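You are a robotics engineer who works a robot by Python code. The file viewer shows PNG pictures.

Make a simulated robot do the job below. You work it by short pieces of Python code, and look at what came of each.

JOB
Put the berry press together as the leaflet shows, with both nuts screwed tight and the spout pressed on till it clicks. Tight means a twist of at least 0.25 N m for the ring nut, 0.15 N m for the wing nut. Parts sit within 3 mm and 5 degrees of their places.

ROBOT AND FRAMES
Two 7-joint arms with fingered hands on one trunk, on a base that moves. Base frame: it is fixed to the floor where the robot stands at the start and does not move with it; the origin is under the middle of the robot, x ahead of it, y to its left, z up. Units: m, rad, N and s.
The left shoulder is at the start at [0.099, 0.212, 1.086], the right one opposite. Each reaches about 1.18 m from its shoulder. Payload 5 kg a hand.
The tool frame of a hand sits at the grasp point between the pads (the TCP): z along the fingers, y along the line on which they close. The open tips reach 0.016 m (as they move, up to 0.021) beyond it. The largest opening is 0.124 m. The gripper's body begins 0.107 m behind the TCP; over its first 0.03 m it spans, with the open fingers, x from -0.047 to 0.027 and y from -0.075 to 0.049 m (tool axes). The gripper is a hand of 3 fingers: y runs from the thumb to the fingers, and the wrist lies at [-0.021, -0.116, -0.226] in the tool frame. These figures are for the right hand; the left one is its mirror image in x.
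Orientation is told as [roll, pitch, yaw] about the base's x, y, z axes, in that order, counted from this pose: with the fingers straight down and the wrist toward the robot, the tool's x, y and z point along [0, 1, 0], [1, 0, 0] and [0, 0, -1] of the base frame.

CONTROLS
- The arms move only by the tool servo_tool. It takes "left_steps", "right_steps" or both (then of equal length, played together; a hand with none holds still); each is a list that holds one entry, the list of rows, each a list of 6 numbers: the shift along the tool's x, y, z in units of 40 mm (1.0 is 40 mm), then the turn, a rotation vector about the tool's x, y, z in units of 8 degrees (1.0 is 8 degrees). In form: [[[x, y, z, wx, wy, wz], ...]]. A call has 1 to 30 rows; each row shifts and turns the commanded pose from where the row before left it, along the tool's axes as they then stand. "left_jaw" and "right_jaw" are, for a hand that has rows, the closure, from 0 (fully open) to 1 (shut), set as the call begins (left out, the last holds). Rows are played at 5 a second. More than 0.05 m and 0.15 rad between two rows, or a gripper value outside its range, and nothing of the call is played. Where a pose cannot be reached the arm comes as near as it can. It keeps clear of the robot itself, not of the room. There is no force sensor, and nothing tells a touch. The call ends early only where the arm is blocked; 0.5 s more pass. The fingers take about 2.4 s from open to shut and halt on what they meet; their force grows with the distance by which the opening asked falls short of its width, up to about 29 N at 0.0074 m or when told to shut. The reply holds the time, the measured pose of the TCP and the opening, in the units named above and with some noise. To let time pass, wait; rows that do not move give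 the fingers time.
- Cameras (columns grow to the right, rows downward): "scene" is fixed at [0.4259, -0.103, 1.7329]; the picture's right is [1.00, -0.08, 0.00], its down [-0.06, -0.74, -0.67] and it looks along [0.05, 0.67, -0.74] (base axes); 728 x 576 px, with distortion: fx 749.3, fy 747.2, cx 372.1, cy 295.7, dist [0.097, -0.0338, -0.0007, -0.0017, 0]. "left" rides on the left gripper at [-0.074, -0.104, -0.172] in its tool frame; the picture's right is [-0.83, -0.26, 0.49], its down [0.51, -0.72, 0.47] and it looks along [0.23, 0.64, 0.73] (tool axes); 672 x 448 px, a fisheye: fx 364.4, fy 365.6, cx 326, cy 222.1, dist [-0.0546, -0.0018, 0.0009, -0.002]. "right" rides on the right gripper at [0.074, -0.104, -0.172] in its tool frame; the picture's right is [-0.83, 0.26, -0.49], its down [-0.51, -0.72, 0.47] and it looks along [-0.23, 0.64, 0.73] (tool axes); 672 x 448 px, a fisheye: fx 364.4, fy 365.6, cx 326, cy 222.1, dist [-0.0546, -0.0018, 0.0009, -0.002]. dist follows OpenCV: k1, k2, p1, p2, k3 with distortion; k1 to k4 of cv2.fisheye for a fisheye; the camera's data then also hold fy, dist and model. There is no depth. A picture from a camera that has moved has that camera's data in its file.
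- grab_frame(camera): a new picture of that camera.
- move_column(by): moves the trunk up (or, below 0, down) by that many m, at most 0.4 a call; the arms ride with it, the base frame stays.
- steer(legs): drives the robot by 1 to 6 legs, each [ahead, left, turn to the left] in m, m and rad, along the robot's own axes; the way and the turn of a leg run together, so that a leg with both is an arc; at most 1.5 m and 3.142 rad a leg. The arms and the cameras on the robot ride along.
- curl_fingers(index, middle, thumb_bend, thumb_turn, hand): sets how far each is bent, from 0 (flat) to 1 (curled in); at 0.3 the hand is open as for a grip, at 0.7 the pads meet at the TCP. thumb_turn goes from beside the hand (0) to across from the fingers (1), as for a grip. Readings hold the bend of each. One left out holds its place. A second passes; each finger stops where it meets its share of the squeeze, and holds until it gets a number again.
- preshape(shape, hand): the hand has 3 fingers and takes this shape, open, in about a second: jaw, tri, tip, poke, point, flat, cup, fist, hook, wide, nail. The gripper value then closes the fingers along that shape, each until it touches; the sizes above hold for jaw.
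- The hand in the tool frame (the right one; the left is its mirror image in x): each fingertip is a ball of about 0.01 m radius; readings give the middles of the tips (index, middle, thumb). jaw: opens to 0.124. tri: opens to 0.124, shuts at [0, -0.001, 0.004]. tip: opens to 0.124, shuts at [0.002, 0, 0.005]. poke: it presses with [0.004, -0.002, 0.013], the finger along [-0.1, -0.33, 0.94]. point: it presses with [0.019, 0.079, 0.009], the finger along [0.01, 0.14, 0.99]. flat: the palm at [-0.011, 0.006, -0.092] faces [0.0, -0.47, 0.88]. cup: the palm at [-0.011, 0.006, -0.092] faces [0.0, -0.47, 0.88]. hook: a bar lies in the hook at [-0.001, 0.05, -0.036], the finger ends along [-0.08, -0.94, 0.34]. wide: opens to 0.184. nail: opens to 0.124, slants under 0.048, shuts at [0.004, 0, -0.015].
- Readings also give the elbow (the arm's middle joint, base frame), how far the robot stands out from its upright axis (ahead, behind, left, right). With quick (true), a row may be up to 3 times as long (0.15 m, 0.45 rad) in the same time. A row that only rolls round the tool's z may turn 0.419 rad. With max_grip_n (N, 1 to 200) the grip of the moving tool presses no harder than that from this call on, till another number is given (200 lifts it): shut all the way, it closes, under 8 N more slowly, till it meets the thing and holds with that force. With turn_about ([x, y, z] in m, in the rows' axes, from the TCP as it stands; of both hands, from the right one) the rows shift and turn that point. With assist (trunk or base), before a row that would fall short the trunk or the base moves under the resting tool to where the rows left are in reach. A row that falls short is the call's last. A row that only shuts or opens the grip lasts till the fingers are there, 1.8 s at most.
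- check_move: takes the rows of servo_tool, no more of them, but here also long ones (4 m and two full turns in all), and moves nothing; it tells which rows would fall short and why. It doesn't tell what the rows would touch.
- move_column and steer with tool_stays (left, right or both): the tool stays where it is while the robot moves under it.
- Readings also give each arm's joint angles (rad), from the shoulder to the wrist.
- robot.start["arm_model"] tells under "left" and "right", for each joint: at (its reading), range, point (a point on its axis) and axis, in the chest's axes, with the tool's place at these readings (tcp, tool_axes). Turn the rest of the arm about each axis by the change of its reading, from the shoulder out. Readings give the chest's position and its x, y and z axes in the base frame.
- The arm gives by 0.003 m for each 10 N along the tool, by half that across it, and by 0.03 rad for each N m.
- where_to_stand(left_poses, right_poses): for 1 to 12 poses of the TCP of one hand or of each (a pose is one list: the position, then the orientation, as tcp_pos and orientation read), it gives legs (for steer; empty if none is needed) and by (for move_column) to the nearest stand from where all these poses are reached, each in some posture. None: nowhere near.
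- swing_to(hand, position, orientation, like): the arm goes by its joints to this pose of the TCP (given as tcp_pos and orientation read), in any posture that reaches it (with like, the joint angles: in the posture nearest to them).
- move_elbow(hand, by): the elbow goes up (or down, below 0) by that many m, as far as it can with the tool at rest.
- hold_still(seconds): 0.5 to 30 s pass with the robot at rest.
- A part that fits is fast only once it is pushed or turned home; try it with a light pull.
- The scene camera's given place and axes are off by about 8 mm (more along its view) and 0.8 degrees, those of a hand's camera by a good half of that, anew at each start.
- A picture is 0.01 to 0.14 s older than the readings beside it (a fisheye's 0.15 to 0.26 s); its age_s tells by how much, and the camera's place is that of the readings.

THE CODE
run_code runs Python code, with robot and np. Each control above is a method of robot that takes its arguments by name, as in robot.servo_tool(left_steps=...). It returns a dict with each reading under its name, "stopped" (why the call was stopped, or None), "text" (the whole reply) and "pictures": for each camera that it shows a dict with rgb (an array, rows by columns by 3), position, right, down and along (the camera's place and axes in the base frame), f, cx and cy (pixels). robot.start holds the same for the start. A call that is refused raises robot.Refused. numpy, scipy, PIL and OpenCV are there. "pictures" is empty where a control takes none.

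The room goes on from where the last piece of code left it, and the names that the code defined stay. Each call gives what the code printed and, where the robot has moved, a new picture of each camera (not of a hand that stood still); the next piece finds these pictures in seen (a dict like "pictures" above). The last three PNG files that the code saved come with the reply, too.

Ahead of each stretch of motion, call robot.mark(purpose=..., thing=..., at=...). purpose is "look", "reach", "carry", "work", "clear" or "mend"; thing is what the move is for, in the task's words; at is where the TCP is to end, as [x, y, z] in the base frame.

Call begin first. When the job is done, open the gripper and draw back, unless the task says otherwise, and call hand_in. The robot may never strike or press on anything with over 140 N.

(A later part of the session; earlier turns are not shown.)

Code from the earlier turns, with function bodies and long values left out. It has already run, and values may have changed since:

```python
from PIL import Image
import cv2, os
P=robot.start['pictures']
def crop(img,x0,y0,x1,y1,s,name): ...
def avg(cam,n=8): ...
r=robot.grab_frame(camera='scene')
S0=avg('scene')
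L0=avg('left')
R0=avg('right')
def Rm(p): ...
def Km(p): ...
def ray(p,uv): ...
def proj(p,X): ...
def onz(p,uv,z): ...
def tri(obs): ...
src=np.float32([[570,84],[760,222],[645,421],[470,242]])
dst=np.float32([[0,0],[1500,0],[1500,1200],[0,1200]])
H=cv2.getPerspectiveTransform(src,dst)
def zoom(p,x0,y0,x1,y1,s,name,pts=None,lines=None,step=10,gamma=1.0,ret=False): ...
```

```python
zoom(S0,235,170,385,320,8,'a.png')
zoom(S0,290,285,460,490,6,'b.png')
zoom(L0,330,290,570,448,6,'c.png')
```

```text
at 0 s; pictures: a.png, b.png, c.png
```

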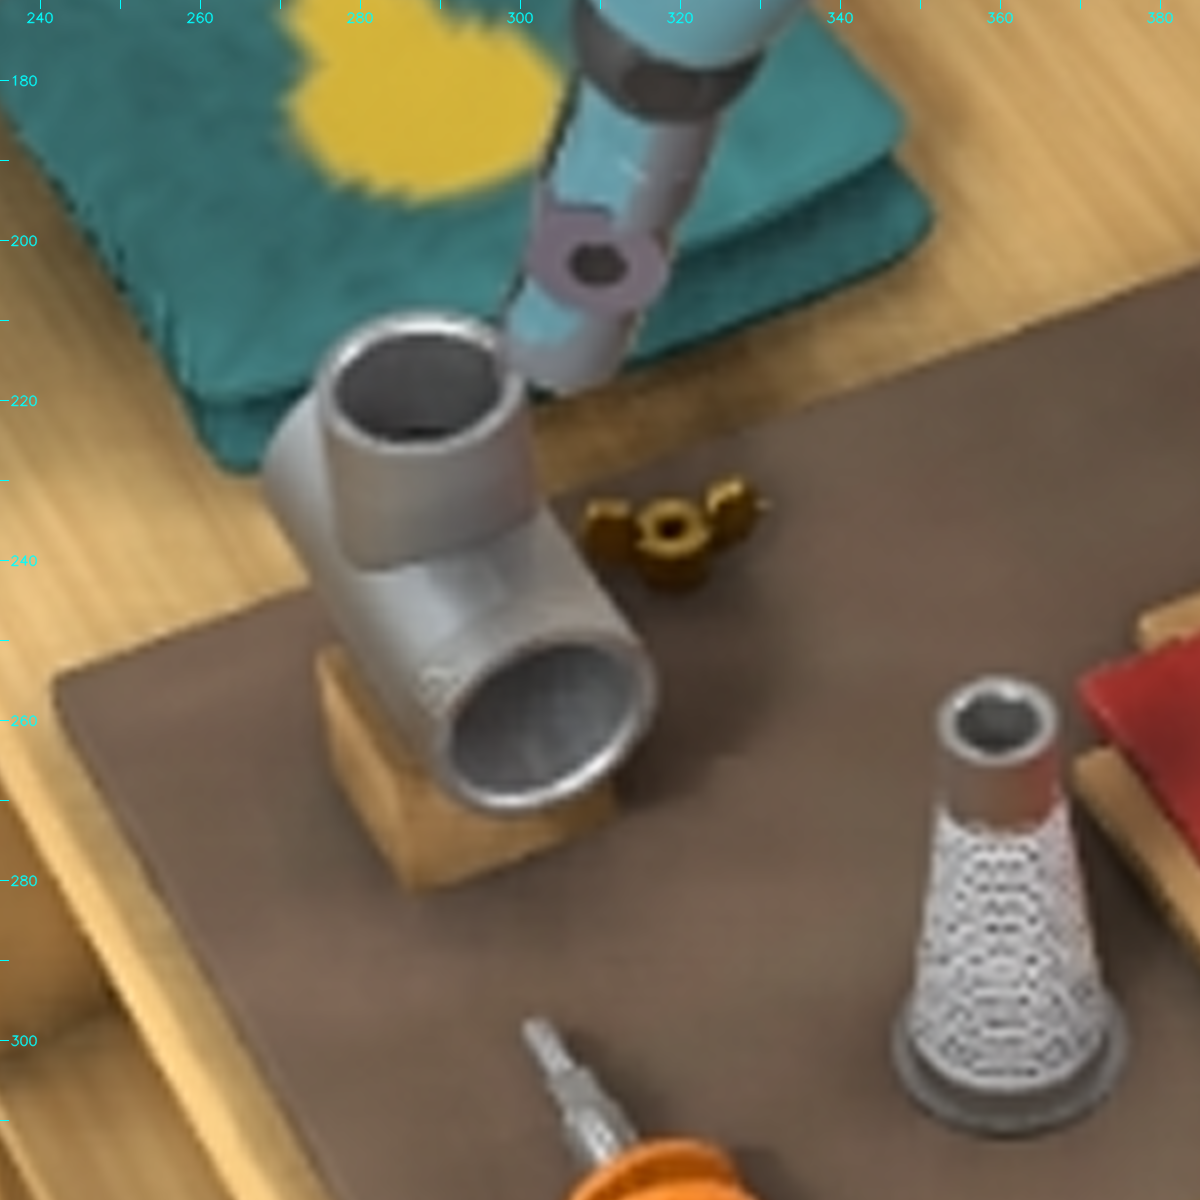

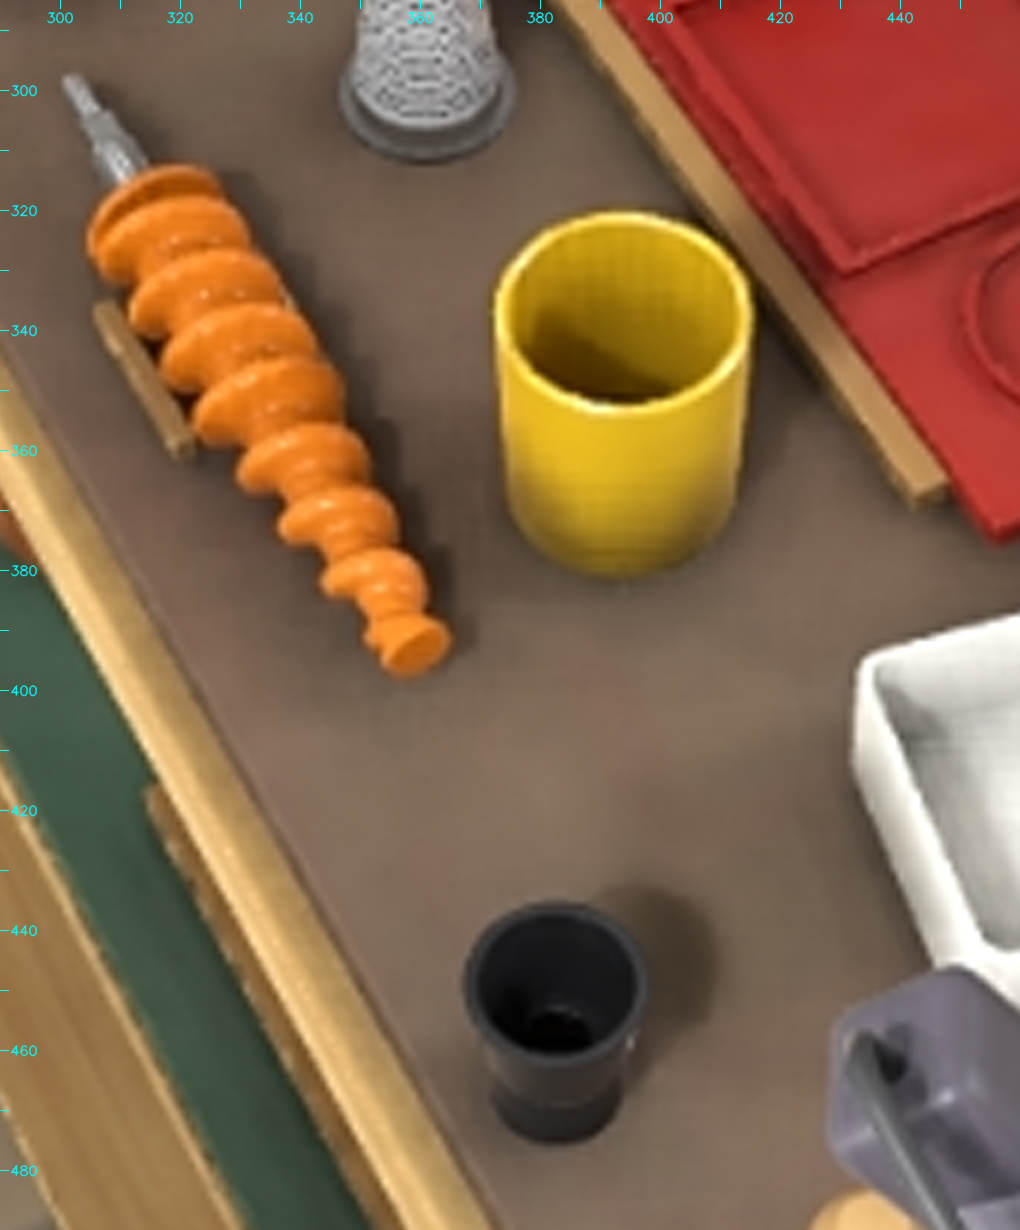

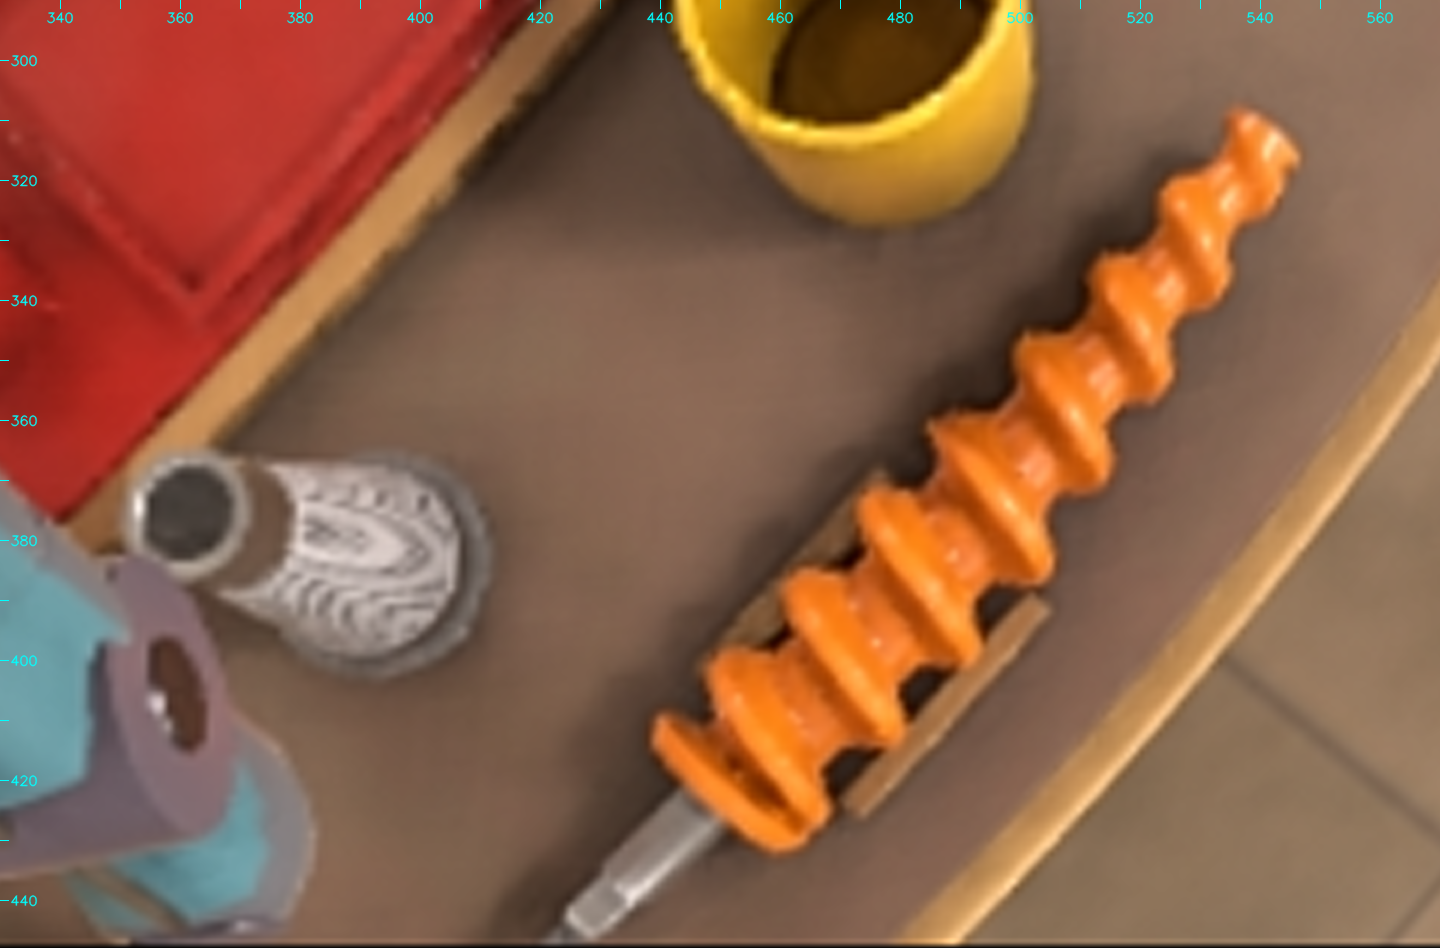

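```python
zoom(S0,415,365,680,555,5,'a.png')
zoom(R0,0,90,180,390,5,'b.png')
zoom(S0,280,90,450,230,7,'c.png',pts=proj(S0,np.array(robot.start['left_tcp_pos'])+np.array(robot.start['left_fingertips'])@np.array([[0,1,0],[1,0,0],[0,0,-1]])))
```

```text
at 0 s; pictures: a.png, b.png, c.png
```

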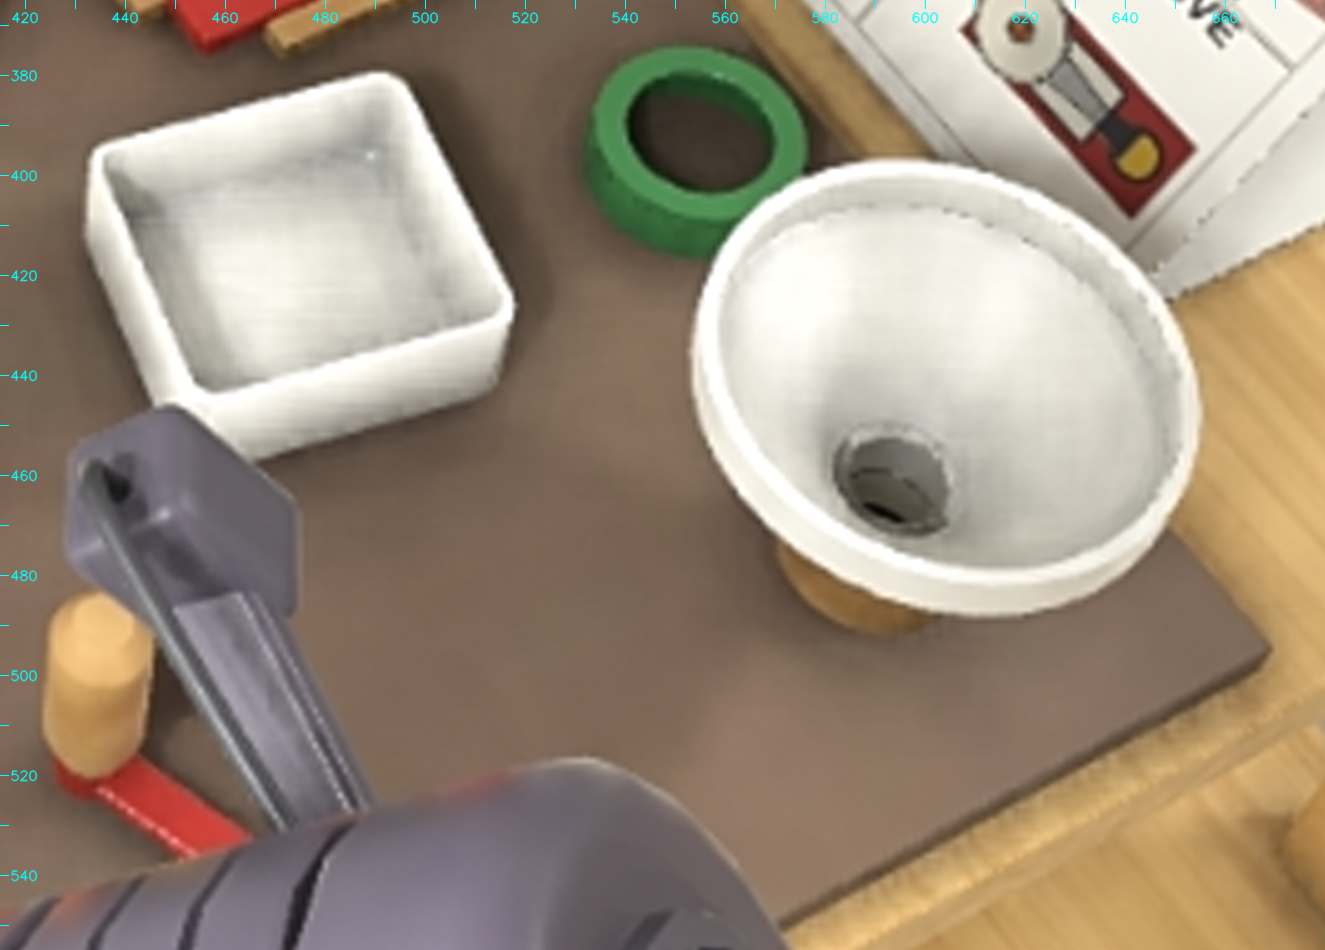

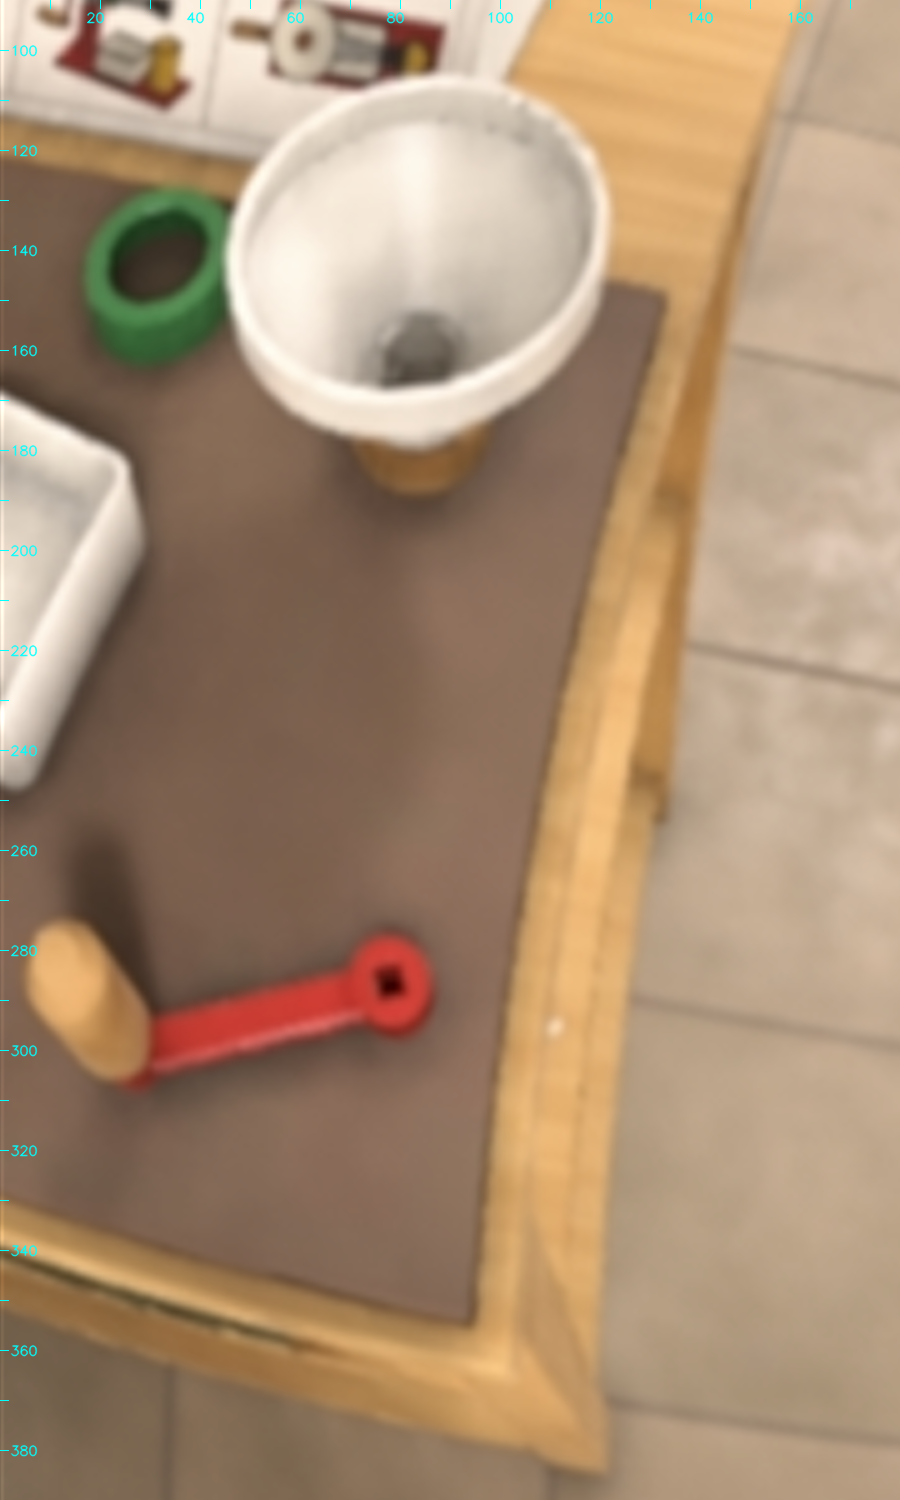

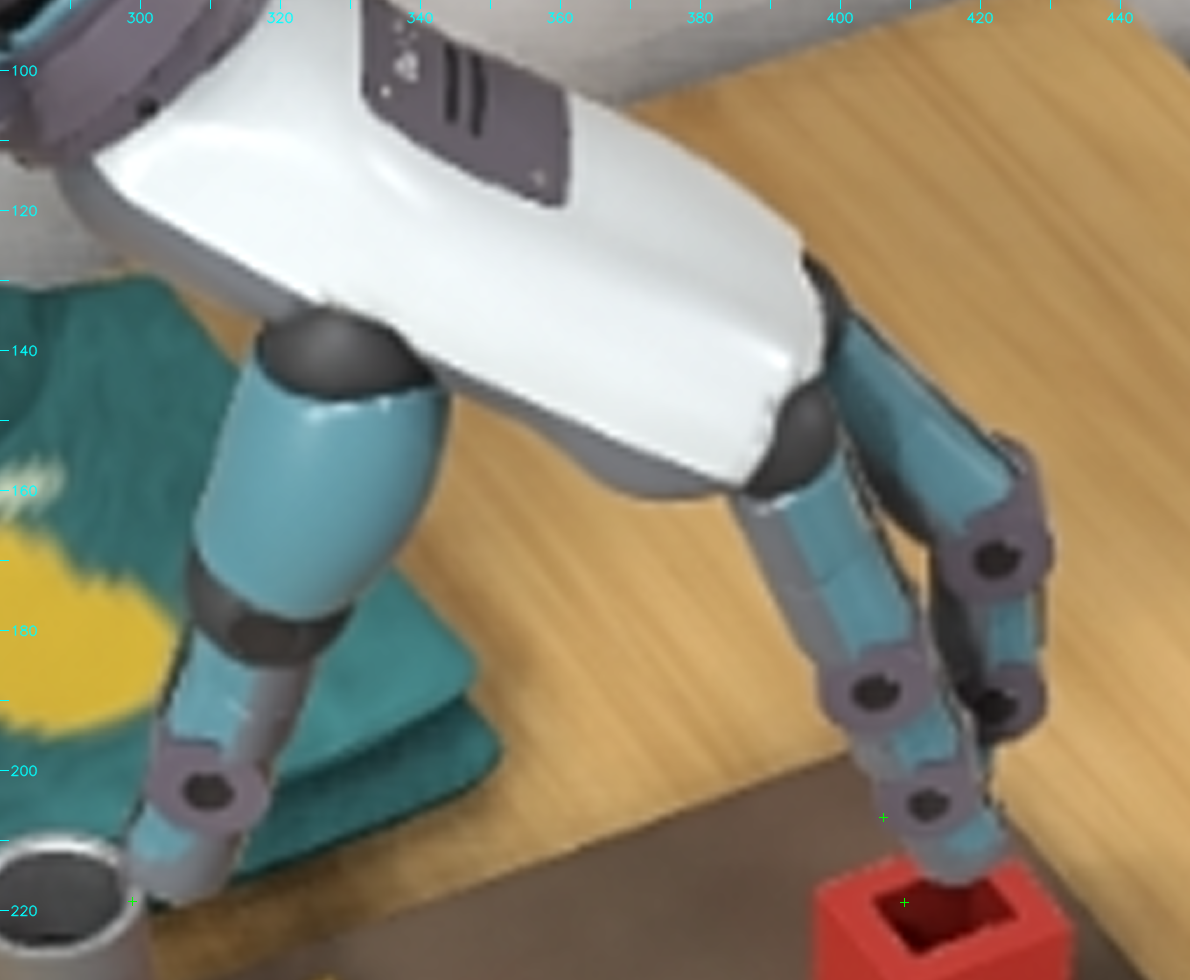

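```python
for i in range(4):
    q=robot.grab_frame(camera='left')['pictures']['left']; print(q['position'],q['along'],q['right'],q['age_s'])
print(L0['position'],R0['position'])
print([a for a in dir(robot) if not a.startswith('_')])
from scipy.spatial.transform import Rotation as Rot
from scipy.optimize import least_squares
R00=np.array([[0,1,0],[1,0,0],[0,0,-1.]]).T
def o2R(o): return Rot.from_euler('xyz',o).as_matrix()@R00
def R2o(R): return Rot.from_matrix(R@R00.T).as_euler('xyz')
pts={
 'b_nr':[('S0',(457.1,373.6)),('L0',(464.3,233.7))],
 'b_fr':[('S0',(518.6,345.4)),('L0',(404.7,196.3))],
 'sq_fr':[('S0',(480.7,306.9)),('L0',(368,247))],
 'sq_nl':[('S0',(402.4,286.4)),('L0',(362.2,337))],
 'sq_fl':[('S0',(448.9,268.6)),('L0',(324.2,296.3))],
 'ringrec':[('S0',(472.9,338.3)),('L0',(413,238))],
 'cup':[('S0',(393.9,337.1)),('L0',(472.3,284.5))],
 'sieve':[('S0',(359.8,260)),('L0',(361.2,375.5))],
 'spout':[('S0',(382.5,448.8)),('L0',(602,235.6))],
 'ring':[('S0',(555,391.4)),('L0',(446.6,147.4)),('R0',(32,142))],
 'hop':[('S0',(604.4,439.4)),('L0',(491.6,67.4)),('R0',(83.6,137.6))],
 'hub':[('L0',(607.8,132.6)),('R0',(78,286.4))],
 'knob':[('S0',(434.6,489.4)),('L0',(618.4,149.6)),('R0',(12.4,283))],
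 'mat_fr':[('S0',(669.4,494.6)),('R0',(133.4,149))],
 'mat_nr':[('L0',(655.6,149)),('R0',(95,355.6))],
 'augtip':[('S0',(359.5,393)),('L0',(541.7,312.5))],
 'tray_fr':[('S0',(517,427.4)),('L0',(506.4,144)),('R0',(24.4,182))],
}
V={'S0':S0,'L0':L0,'R0':R0}
for k,o in pts.items():
    X,e=tri([(V[a],u) for a,u in o]); print(k,X.round(4),e)
tipsL=np.array(robot.start['left_fingertips']); tipsR=np.array(robot.start['right_fingertips'])
zoom(L0,230,170,420,448,4,'a.png',pts=proj(L0,np.array(robot.start['left_tcp_pos'])+tipsL@R00.T))
zoom(R0,250,160,440,448,4,'b.png',pts=proj(R0,np.array(robot.start['right_tcp_pos'])+tipsR@R00.T))
```

```text
[0.3578 0.5564 1.2468] [ 0.6415  0.2334 -0.7307] [-0.2606 -0.8296 -0.4938] 0.184
[0.3578 0.5564 1.2468] [ 0.6415  0.2334 -0.7307] [-0.2606 -0.8296 -0.4938] 0.184
[0.3578 0.5564 1.2468] [ 0.6415  0.2334 -0.7307] [-0.2606 -0.8296 -0.4938] 0.184
[0.3578 0.5564 1.2468] [ 0.6415  0.2334 -0.7307] [-0.2606 -0.8296 -0.4938] 0.184
[0.3578 0.5564 1.2468] [0.4967 0.1111 1.3098]
['Refused', 'start']
b_nr [0.5907 0.5247 0.8419] [array([-7.1,  5.2]), array([-7.6, -6.3])]
b_fr [0.693  0.569  0.8395] [array([-5.4,  5.9]), array([-7. , -4.5])]
sq_fr [0.65   0.6488 0.8396] [array([-5.3,  5.9]), array([-7.4, -4.8])]
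sq_nl [0.5301 0.6961 0.8491] [array([-5.9,  4.8]), array([-7.4, -6.2])]
sq_fl [0.6126 0.733  0.8422] [array([-4.8,  5.9]), array([-7.6, -4.7])]
ringrec [0.6255 0.5869 0.8411] [array([-6.3,  5.8]), array([-7.8, -5.7])]
cup [0.4995 0.5489 0.9082] [array([-7.3,  4.2]), array([-8.3, -8. ])]
sieve [0.4611 0.6818 0.9305] [array([-6.9,  4.5]), array([-8.9, -8.7])]
spout [0.4696 0.3909 0.8824] [array([-7.8,  2.8]), array([-6. , -6.8])]
ring [0.726  0.4753 0.8431] [array([-4.3,  9.3]), array([-6.1, -3.7]), array([-1.9, -2.1])]
hop [0.7438 0.3542 0.9172] [array([-4.3,  8.9]), array([-5.2, -3.2]), array([-1.9, -2.2])]
hub [0.5889 0.2472 0.8362] [array([-2.2, -1.9]), array([-0.6,  3.3])]
knob [0.5277 0.3094 0.909 ] [array([-5.2,  8. ]), array([-5.6, -5.4]), array([-3.9, -1.8])]
mat_fr [0.8499 0.3291 0.8134] [array([-0.4,  7. ]), array([-2.3, -4.4])]
mat_nr [0.524  0.1843 0.8214] [array([-2. , -1.7]), array([-0.4,  3.1])]
augtip [0.4456 0.4933 0.8619] [array([-8.1,  2.6]), array([-6.4, -8.1])]
tray_fr [0.6534 0.4089 0.8692] [array([-4.9,  7.7]), array([-6.5, -4.8]), array([-2. , -0.8])]
at 0 s; pictures: a.png, b.png
```

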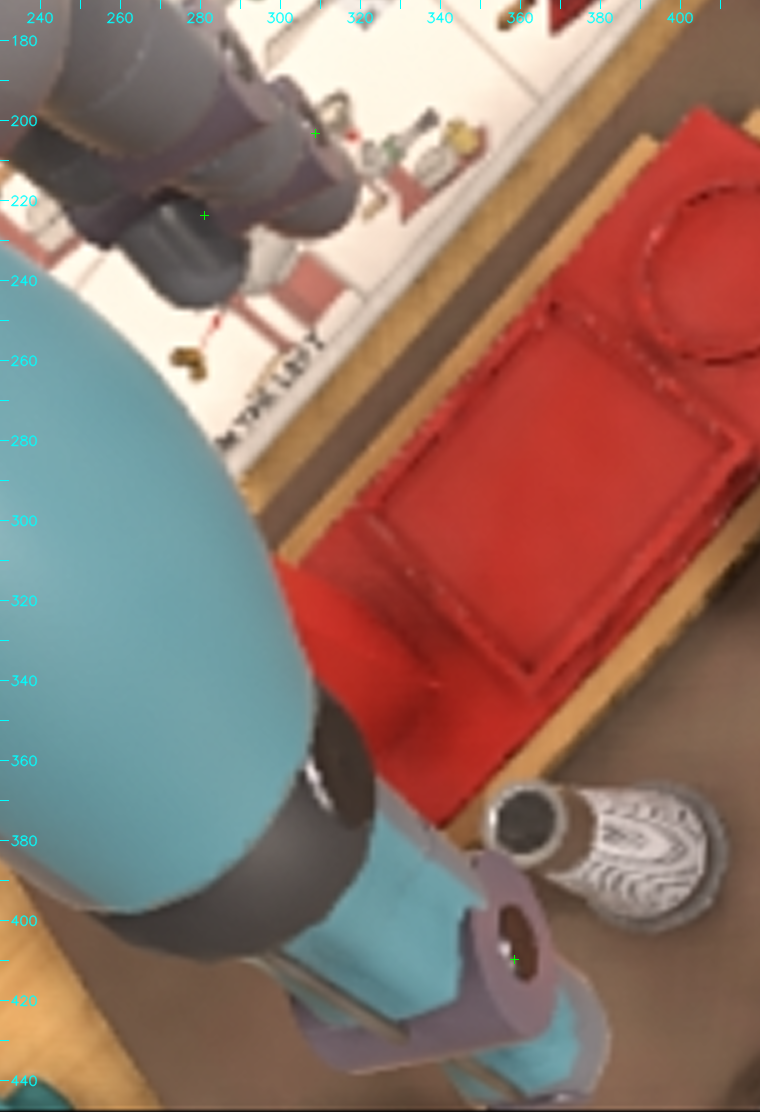

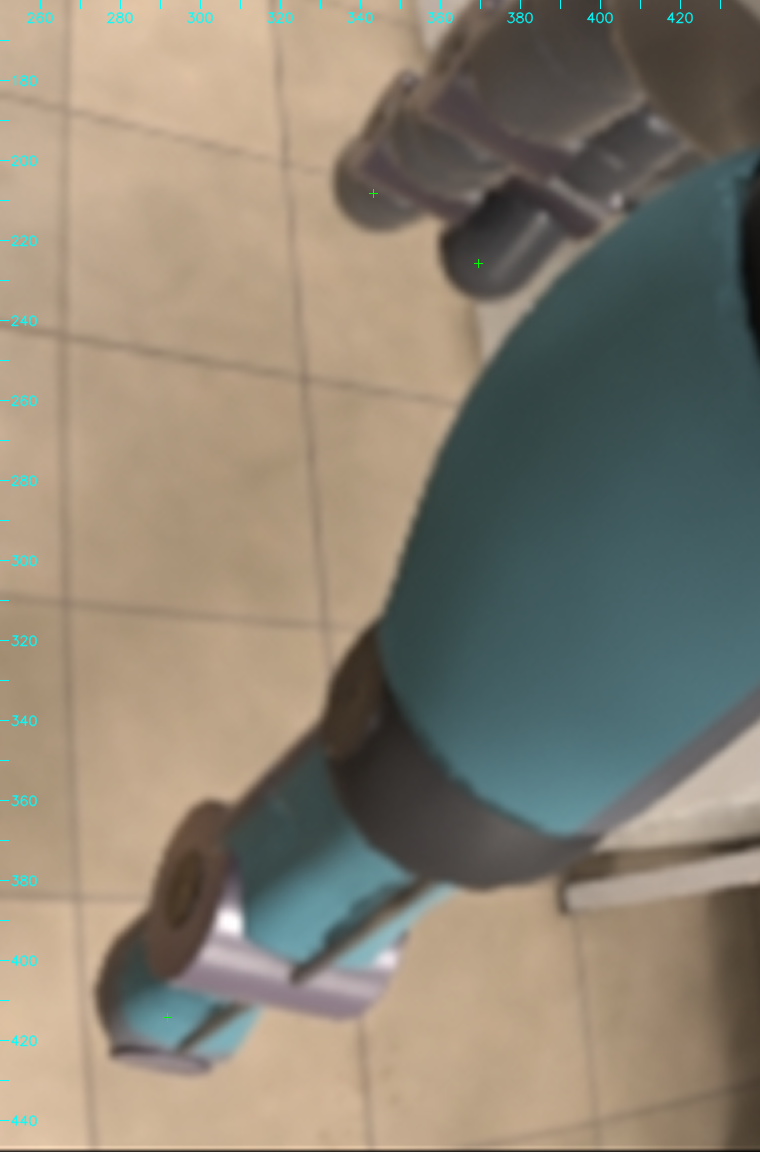

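```python
DEL={'scene':np.zeros(6),'left':np.zeros(6),'right':np.zeros(6)}
VD={}   # per view small correction
S0['cam']='scene';L0['cam']='left';R0['cam']='right'
def corr(p,d=None,vd=None):
    d=DEL[p['cam']] if d is None else d
    if vd is not None: d=d+vd
    R=Rm(p); q=dict(p); q['position']=p['position']+R.T@d[:3]
    R2=Rot.from_rotvec(d[3:]).as_matrix().T@R
    q['right'],q['down'],q['along']=R2
    return q
def C(n): return corr(V[n],None,VD.get(n))
# known points: (view, X, uv, sigma)
tl=np.array(robot.start['left_tcp_pos'])+tipsL@o2R(robot.start['left_orientation']).T
tr=np.array(robot.start['right_tcp_pos'])+tipsR@o2R(robot.start['right_orientation']).T
known=[('L0',tl[0],(308,217),2),('L0',tl[1],(279.5,234.5),1.5),('L0',tl[2],(363.5,430),3),
 ('R0',tr[0],(345.5,205.5),1.5),('R0',tr[1],(372.5,222.5),1.5),('R0',tr[2],(293,408),3),
 ('S0',tl[2],(306,211.5),1),('S0',tl[0],(416.5,209.5),1)]
SIG={k:0.6 for k in pts}; SIG['hop']=1.5; SIG['knob']=1; SIG['augtip']=1.2; SIG['tray_fr']=1.5; SIG['cup']=0.8
samez=[['b_nr','b_fr'],['sq_fr','sq_nl','sq_fl'],['mat_fr','mat_nr']]
PX={}
def BA(verbose=True,vsig=(0.0005,0.001)):
    from scipy.sparse import lil_matrix
    names=list(pts); cams=['scene','left','right']
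    used=sorted({a for o in pts.values() for a,_ in o}|{k[0] for k in known})
    hv=[v for v in used if V[v]['cam']!='scene']
    X0=np.array([PX[k] if k in PX else tri([(C(a),u) for a,u in pts[k]])[0] for k in names])
    x0=np.r_[np.concatenate([DEL[c] for c in cams]),np.concatenate([VD.get(v,np.zeros(6)) for v in hv]),X0.ravel()]
    byv={v:[(i,u,SIG.get(k,0.6)) for i,k in enumerate(names) for a,u in pts[k] if a==v] for v in used}
    byv={v:(np.array([t[0] for t in l],int),np.array([t[1] for t in l]).reshape(-1,2),np.array([t[2] for t in l])) for v,l in byv.items()}
    n0=18+6*len(hv)
    def f(x,det=False):
        D={c:x[6*i:6*i+6] for i,c in enumerate(cams)}; W={v:x[18+6*i:24+6*i] for i,v in enumerate(hv)}
        X=x[n0:].reshape(-1,3); r=[]; dd={}
        for v in used:
            q=corr(V[v],D[V[v]['cam']],W.get(v)); I,U,s=byv[v]
            if len(I):
                e=proj(q,X[I])-U; r.append((e/s[:,None]).ravel()); dd[v]=(I,e)
            for j,(a,Y,u,s) in enumerate(known):
                if a==v: e=proj(q,Y)[0]-u; r.append(e/s); dd[('k',j)]=e
        r+= [D['scene']/np.array([.008,.008,.016,.014,.014,.014]),D['left']/np.array([.004,.004,.006,.008,.008,.008]),D['right']/np.array([.004,.004,.006,.008,.008,.008])]
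        for v in hv: r.append(W[v]/np.repeat(vsig,3))
        for g in samez:
            z=np.array([X[names.index(k),2] for k in g if k in names]); r.append((z-z.mean())/0.0004)
        return dd if det else np.concatenate(r)
    s=least_squares(f,x0,x_scale=0.001,loss='soft_l1',f_scale=2.0,max_nfev=40)
    x=s.x
    for i,c in enumerate(cams): DEL[c]=x[6*i:6*i+6]
    for i,v in enumerate(hv): VD[v]=x[18+6*i:24+6*i]
    for k,X in zip(names,x[n0:].reshape(-1,3)): PX[k]=X
    cov=np.linalg.pinv(s.jac.T@s.jac); sd=np.sqrt(np.diag(cov))
    if verbose:
        for i,c in enumerate(cams): print(c,(DEL[c]*1000).round(1),'sd',(sd[6*i:6*i+6]*1000).round(1))
        dd=f(x,True)
        for v in used:
            if v in dd:
                I,e=dd[v]; n=np.linalg.norm(e,axis=1); print(v,len(I),'rms',np.sqrt((n**2).mean()).round(2),[(names[i],ee.round(1).tolist()) for i,ee,nn in zip(I,e,n) if nn>1.3][:6], (VD[v]*1000).round(1) if v in VD else '')
        print([ (known[j][0],dd[('k',j)].round(1).tolist()) for j in range(len(known))])
        for i,k in enumerate(names):
            if not k.startswith('_'): print(k,PX[k].round(4),(sd[n0+3*i:n0+3*i+3]*1000).round(1))
np.set_printoptions(suppress=True,linewidth=160)
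BA()
```

```text
scene [ -1.   -1.7   0.9 -13.6  -9.2   8.7] sd [5.6 5.4 4.9 5.4 5.7 4.2]
left [-1.  -6.5  4.2  6.4  3.   4.6] sd [1.6 2.  2.  6.5 5.4 4.8]
right [-0.1  2.  -3.4  0.1 -7.   0.5] sd [1.6 1.7 2.3 5.6 5.6 3.6]
L0 16 rms 0.38 [] [-0.  -0.1  0.   0.1  0.   0.1]
R0 7 rms 0.56 [] [-0.   0.  -0.   0.  -0.1  0. ]
S0 15 rms 0.52 [] 
[('L0', [0.7, -1.9]), ('L0', [1.1, 1.3]), ('L0', [-2.8, -3.8]), ('R0', [0.4, -0.0]), ('R0', [-0.8, 0.4]), ('R0', [1.6, -0.1]), ('S0', [-0.2, -1.1]), ('S0', [-0.2, 0.0])]
b_nr [0.5868 0.5169 0.8422] [1.9 1.8 3.8]
b_fr [0.6865 0.5592 0.8423] [2.5 2.1 3.8]
sq_fr [0.6418 0.6355 0.8482] [2.5 2.6 4.3]
sq_nl [0.5278 0.6871 0.8484] [1.9 2.9 4.3]
sq_fl [0.6063 0.7184 0.8484] [2.4 3.3 4.3]
ringrec [0.6205 0.5774 0.8432] [2.2 2.1 4. ]
cup [0.4976 0.5426 0.9052] [1.5 1.6 3.2]
sieve [0.4597 0.6747 0.9282] [1.4 2.4 3.8]
spout [0.4676 0.3845 0.8778] [1.5 1.6 3.3]
ring [0.7163 0.4683 0.851 ] [2.7 1.8 4.2]
hop [0.7354 0.3501 0.9216] [3.2 2.1 4.4]
hub [0.5859 0.2493 0.8458] [2.2 1.5 4.5]
knob [0.5232 0.3063 0.9112] [1.9 1.7 3.6]
mat_fr [0.8279 0.3163 0.8305] [4.  2.3 4.9]
mat_nr [0.5223 0.187  0.8306] [2.1 1.6 4.9]
augtip [0.444  0.4877 0.8545] [1.8 1.9 4.2]
tray_fr [0.6465 0.4039 0.8742] [2.7 2.1 4.5]
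at 0 s; pictures: none, as the robot has not moved
```

```python
TH=np.radians(23.0); U=np.array([np.cos(TH),np.sin(TH),0]); W=np.array([-np.sin(TH),np.cos(TH),0]); Z=np.array([0,0,1.])
TB=np.array([U,W,Z]).T
def T(X): return np.array(X)@TB
def B(X): return np.array(X)@TB.T
for k in PX: print(k,T(PX[k]).round(4))
s=C('S0'); l=C('L0'); r_=C('R0')
def onplane(p,uv,P0,n):
    d=ray(p,uv); t=((np.array(P0)-p['position'])@n)/(d@n); return p['position']+d*t[:,None]
def zp(x0,y0,sc,*a): return np.array(a,float).reshape(-1,2)/sc+[x0,y0]
print('base near-left',T(onz(s,[(369.7,255.4)],0.8422)).round(4))
cb=onz(s,zp(360,200,7,(335,515),(497,452)),0.8422); print('column foot nr, fr',T(cb).round(4))
print('column foot L', T(onz(l,zp(290,180,6,(292,965)),0.8422)).round(4))
top=onplane(s,zp(360,200,7,(340,222),(514,157)),cb[0],W); print('col top',T(top).round(4))
zt=top[:,2].mean()
print('col top corners',T(onz(s,zp(360,200,7,(340,222),(514,157),(255,122)),zt)).round(4))
print('socket',T(onz(s,zp(360,200,7,(355,186),(460,146),(310,131)),zt)).round(4))
print('recess outer',T(onz(s,zp(360,200,7,(495,915),(880,752),(272,602),(625,462)),0.848)).round(4))
print('ring rec',T(onz(s,zp(360,200,7,(640,960),(940,975),(780,850),(800,1090)),0.846)).round(4))
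def circ(c,r,ax=Z,n=60):
    ax=np.array(ax,float); ax/=np.linalg.norm(ax); a=np.cross(ax,[1,0,0] if abs(ax[0])<.9 else [0,1,0]); a/=np.linalg.norm(a); b=np.cross(ax,a)
    t=np.linspace(0,2*np.pi,n+1)[:,None]; return np.array(c)+r*(np.cos(t)*a+np.sin(t)*b)
def topview(p,z,u0,u1,v0,v1,res=0.0005):
    vv,uu=np.meshgrid(np.arange(v1,v0,-res),np.arange(u1,u0,-res))
    X=B(np.c_[uu.ravel(),vv.ravel(),np.full(uu.size,z)]); m=proj(p,X).astype(np.float32).reshape(*uu.shape,2)
    im=cv2.remap(p['rgb'],m[...,0],m[...,1],cv2.INTER_CUBIC)
    st=0.01 if (u1-u0)<0.25 else 0.025
    for v in np.arange(np.ceil(v0/st)*st,v1,st):
        x=int(round((v1-v)/res)); cv2.line(im,(x,0),(x,8),(0,255,255),1)
        if round(v/st)%2==0: cv2.putText(im,'%.2f'%v,(x-16,22),0,0.45,(0,255,255),1,cv2.LINE_AA)
    for u in np.arange(np.ceil(u0/st)*st,u1,st):
        y=int(round((u1-u)/res)); cv2.line(im,(0,y),(8,y),(0,255,255),1)
        if round(u/st)%2==0: cv2.putText(im,'%.2f'%u,(10,y+5),0,0.45,(0,255,255),1,cv2.LINE_AA)
    return im
Image.fromarray(topview(s,0.8305,0.48,1.0,-0.1,0.72,0.0006)).save('a.png')
Image.fromarray(topview(l,0.8305,0.48,1.0,-0.1,0.72,0.0006)).save('b.png')
```

```text
b_nr [0.7422 0.2465 0.8422]
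b_fr [0.8504 0.2465 0.8423]
sq_fr [0.8391 0.3342 0.8482]
sq_nl [0.7543 0.4262 0.8484]
sq_fl [0.8388 0.4244 0.8484]
ringrec [0.7968 0.2891 0.8432]
cup [0.67   0.305  0.9052]
sieve [0.6868 0.4414 0.9282]
spout [0.5807 0.1712 0.8778]
ring [0.8423 0.1512 0.851 ]
hop [0.8137 0.0349 0.9216]
hub [0.6368 0.0005 0.8458]
knob [0.6013 0.0775 0.9112]
mat_fr [ 0.8857 -0.0324  0.8305]
mat_nr [ 0.5538 -0.0319  0.8306]
augtip [0.5992 0.2754 0.8545]
tray_fr [0.7529 0.1192 0.8742]
base near-left [[0.7423 0.518  0.8422]]
column foot nr, fr [[0.7776 0.4521 0.8422]
 [0.8209 0.4516 0.8422]]
column foot L [[0.7795 0.452  0.8422]]
col top [[0.7763 0.4521 0.9368]
 [0.8203 0.4521 0.9364]]
col top corners [[0.7764 0.4523 0.9366]
 [0.8202 0.4519 0.9366]
 [0.7756 0.489  0.9366]]
socket [[0.7849 0.4606 0.9366]
 [0.8116 0.4606 0.9366]
 [0.7849 0.4807 0.9366]]
recess outer [[0.7471 0.3286 0.848 ]
 [0.8452 0.3281 0.848 ]
 [0.749  0.4307 0.848 ]
 [0.8422 0.4301 0.848 ]]
ring rec [[0.769  0.3046 0.846 ]
 [0.823  0.2711 0.846 ]
 [0.8118 0.3162 0.846 ]
 [0.7802 0.2594 0.846 ]]
at 0 s; pictures: a.png, b.png
```

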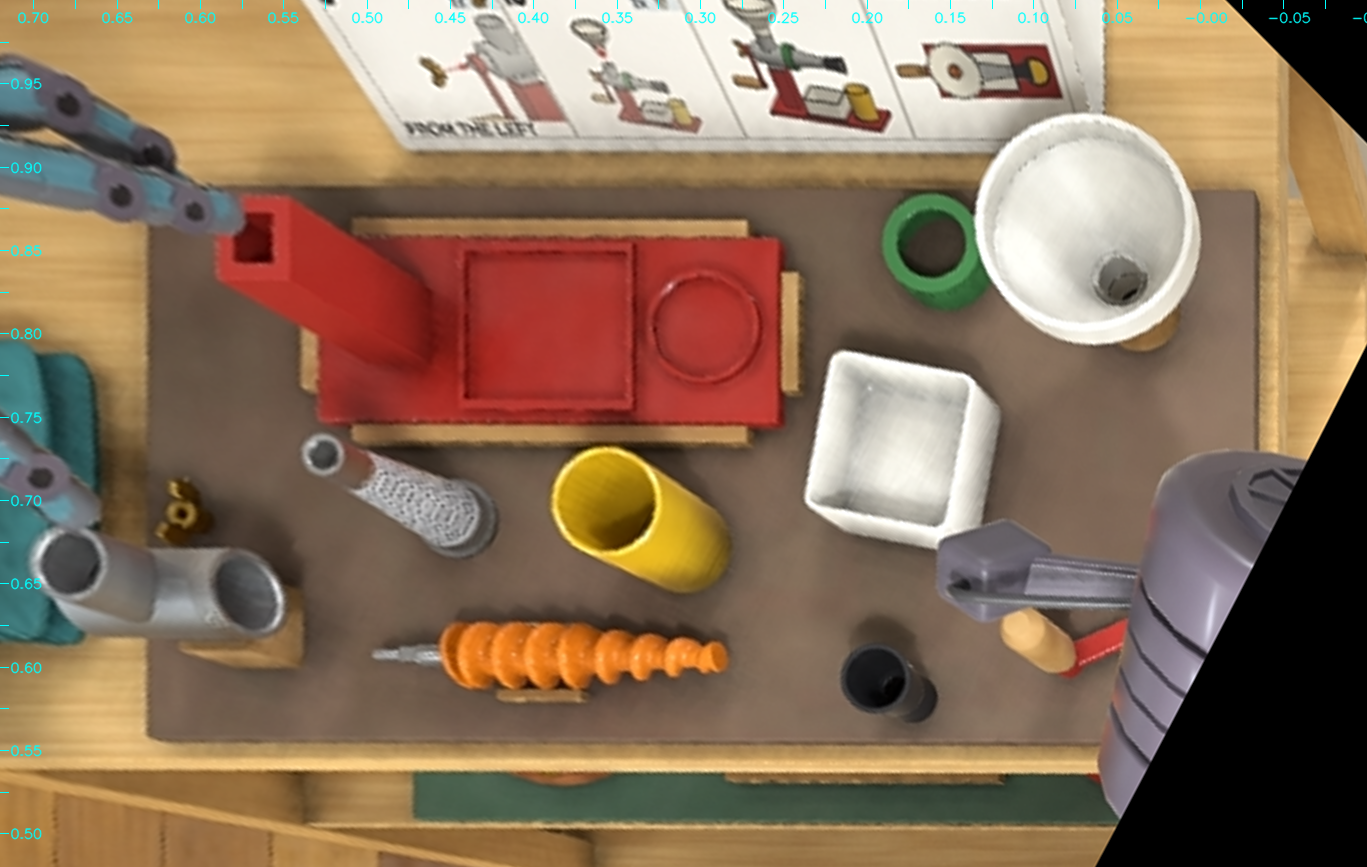

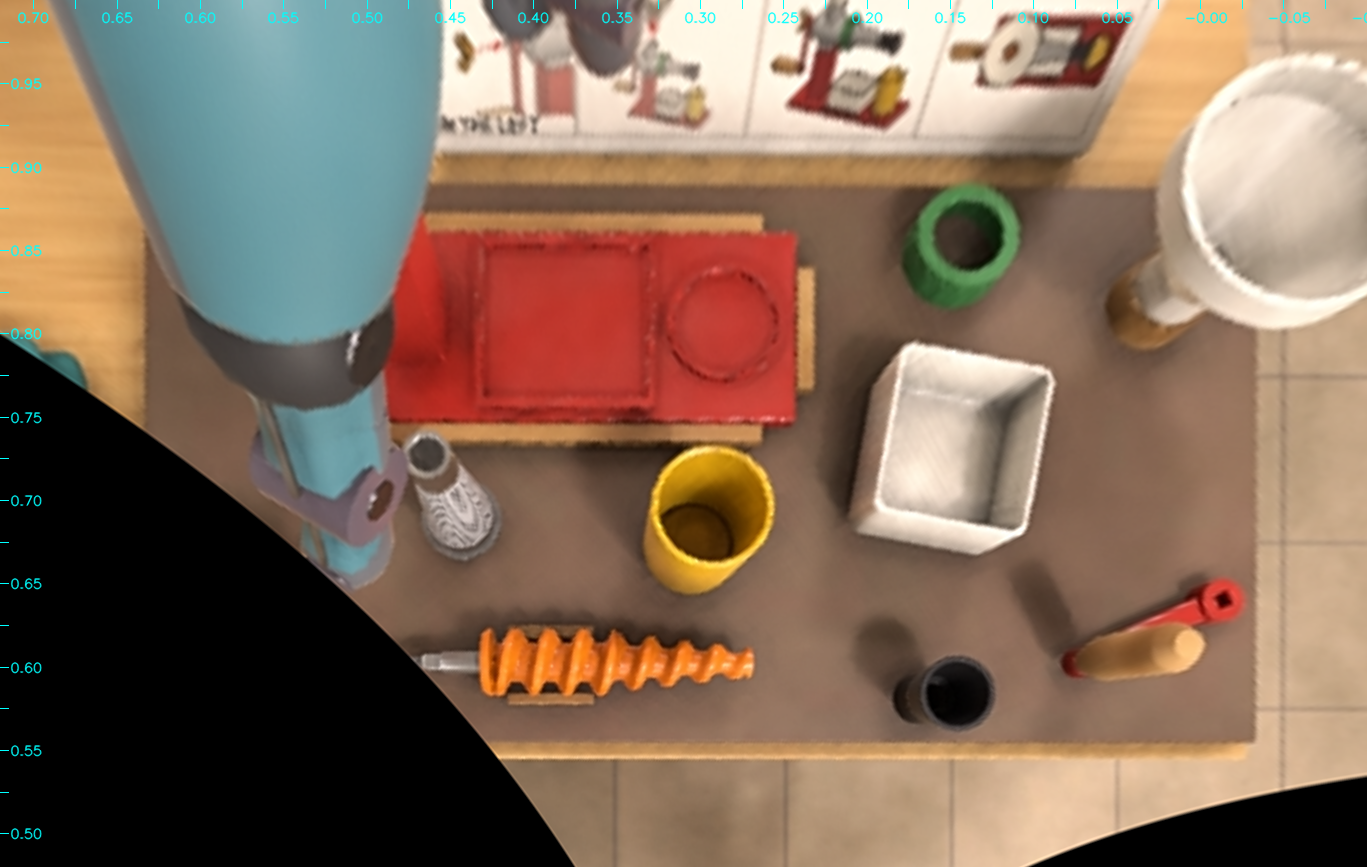

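```python
def side(*ims): 
    h=max(i.shape[0] for i in ims)
    return np.hstack([np.pad(i,((0,h-i.shape[0]),(0,4),(0,0))) for i in ims])
def sv(im,n): Image.fromarray(np.ascontiguousarray(im)).save(n)
sv(side(topview(s,0.874,0.65,0.80,0.09,0.23,0.0002),topview(l,0.874,0.65,0.80,0.09,0.23,0.0002)),'a.png')
def enh(im):
    g=im[...,0].astype(float)*0.6+im[...,1]*0.7+im[...,2]*0.7
    lo,hi=np.percentile(g,[2,80]); g=np.clip((g-lo)/(hi-lo),0,1)*255
    return np.repeat(g.astype(np.uint8)[...,None],3,2)
sv(np.vstack([enh(topview(s,0.846,0.735,0.86,0.235,0.46,0.0002)),enh(topview(l,0.846,0.735,0.86,0.235,0.46,0.0002))]),'b.png')
sv(side(topview(s,0.905,0.62,0.72,0.255,0.355,0.0002),topview(l,0.905,0.62,0.72,0.255,0.355,0.0002)),'c.png')
```

```text
at 0 s; pictures: a.png, b.png, c.png
```

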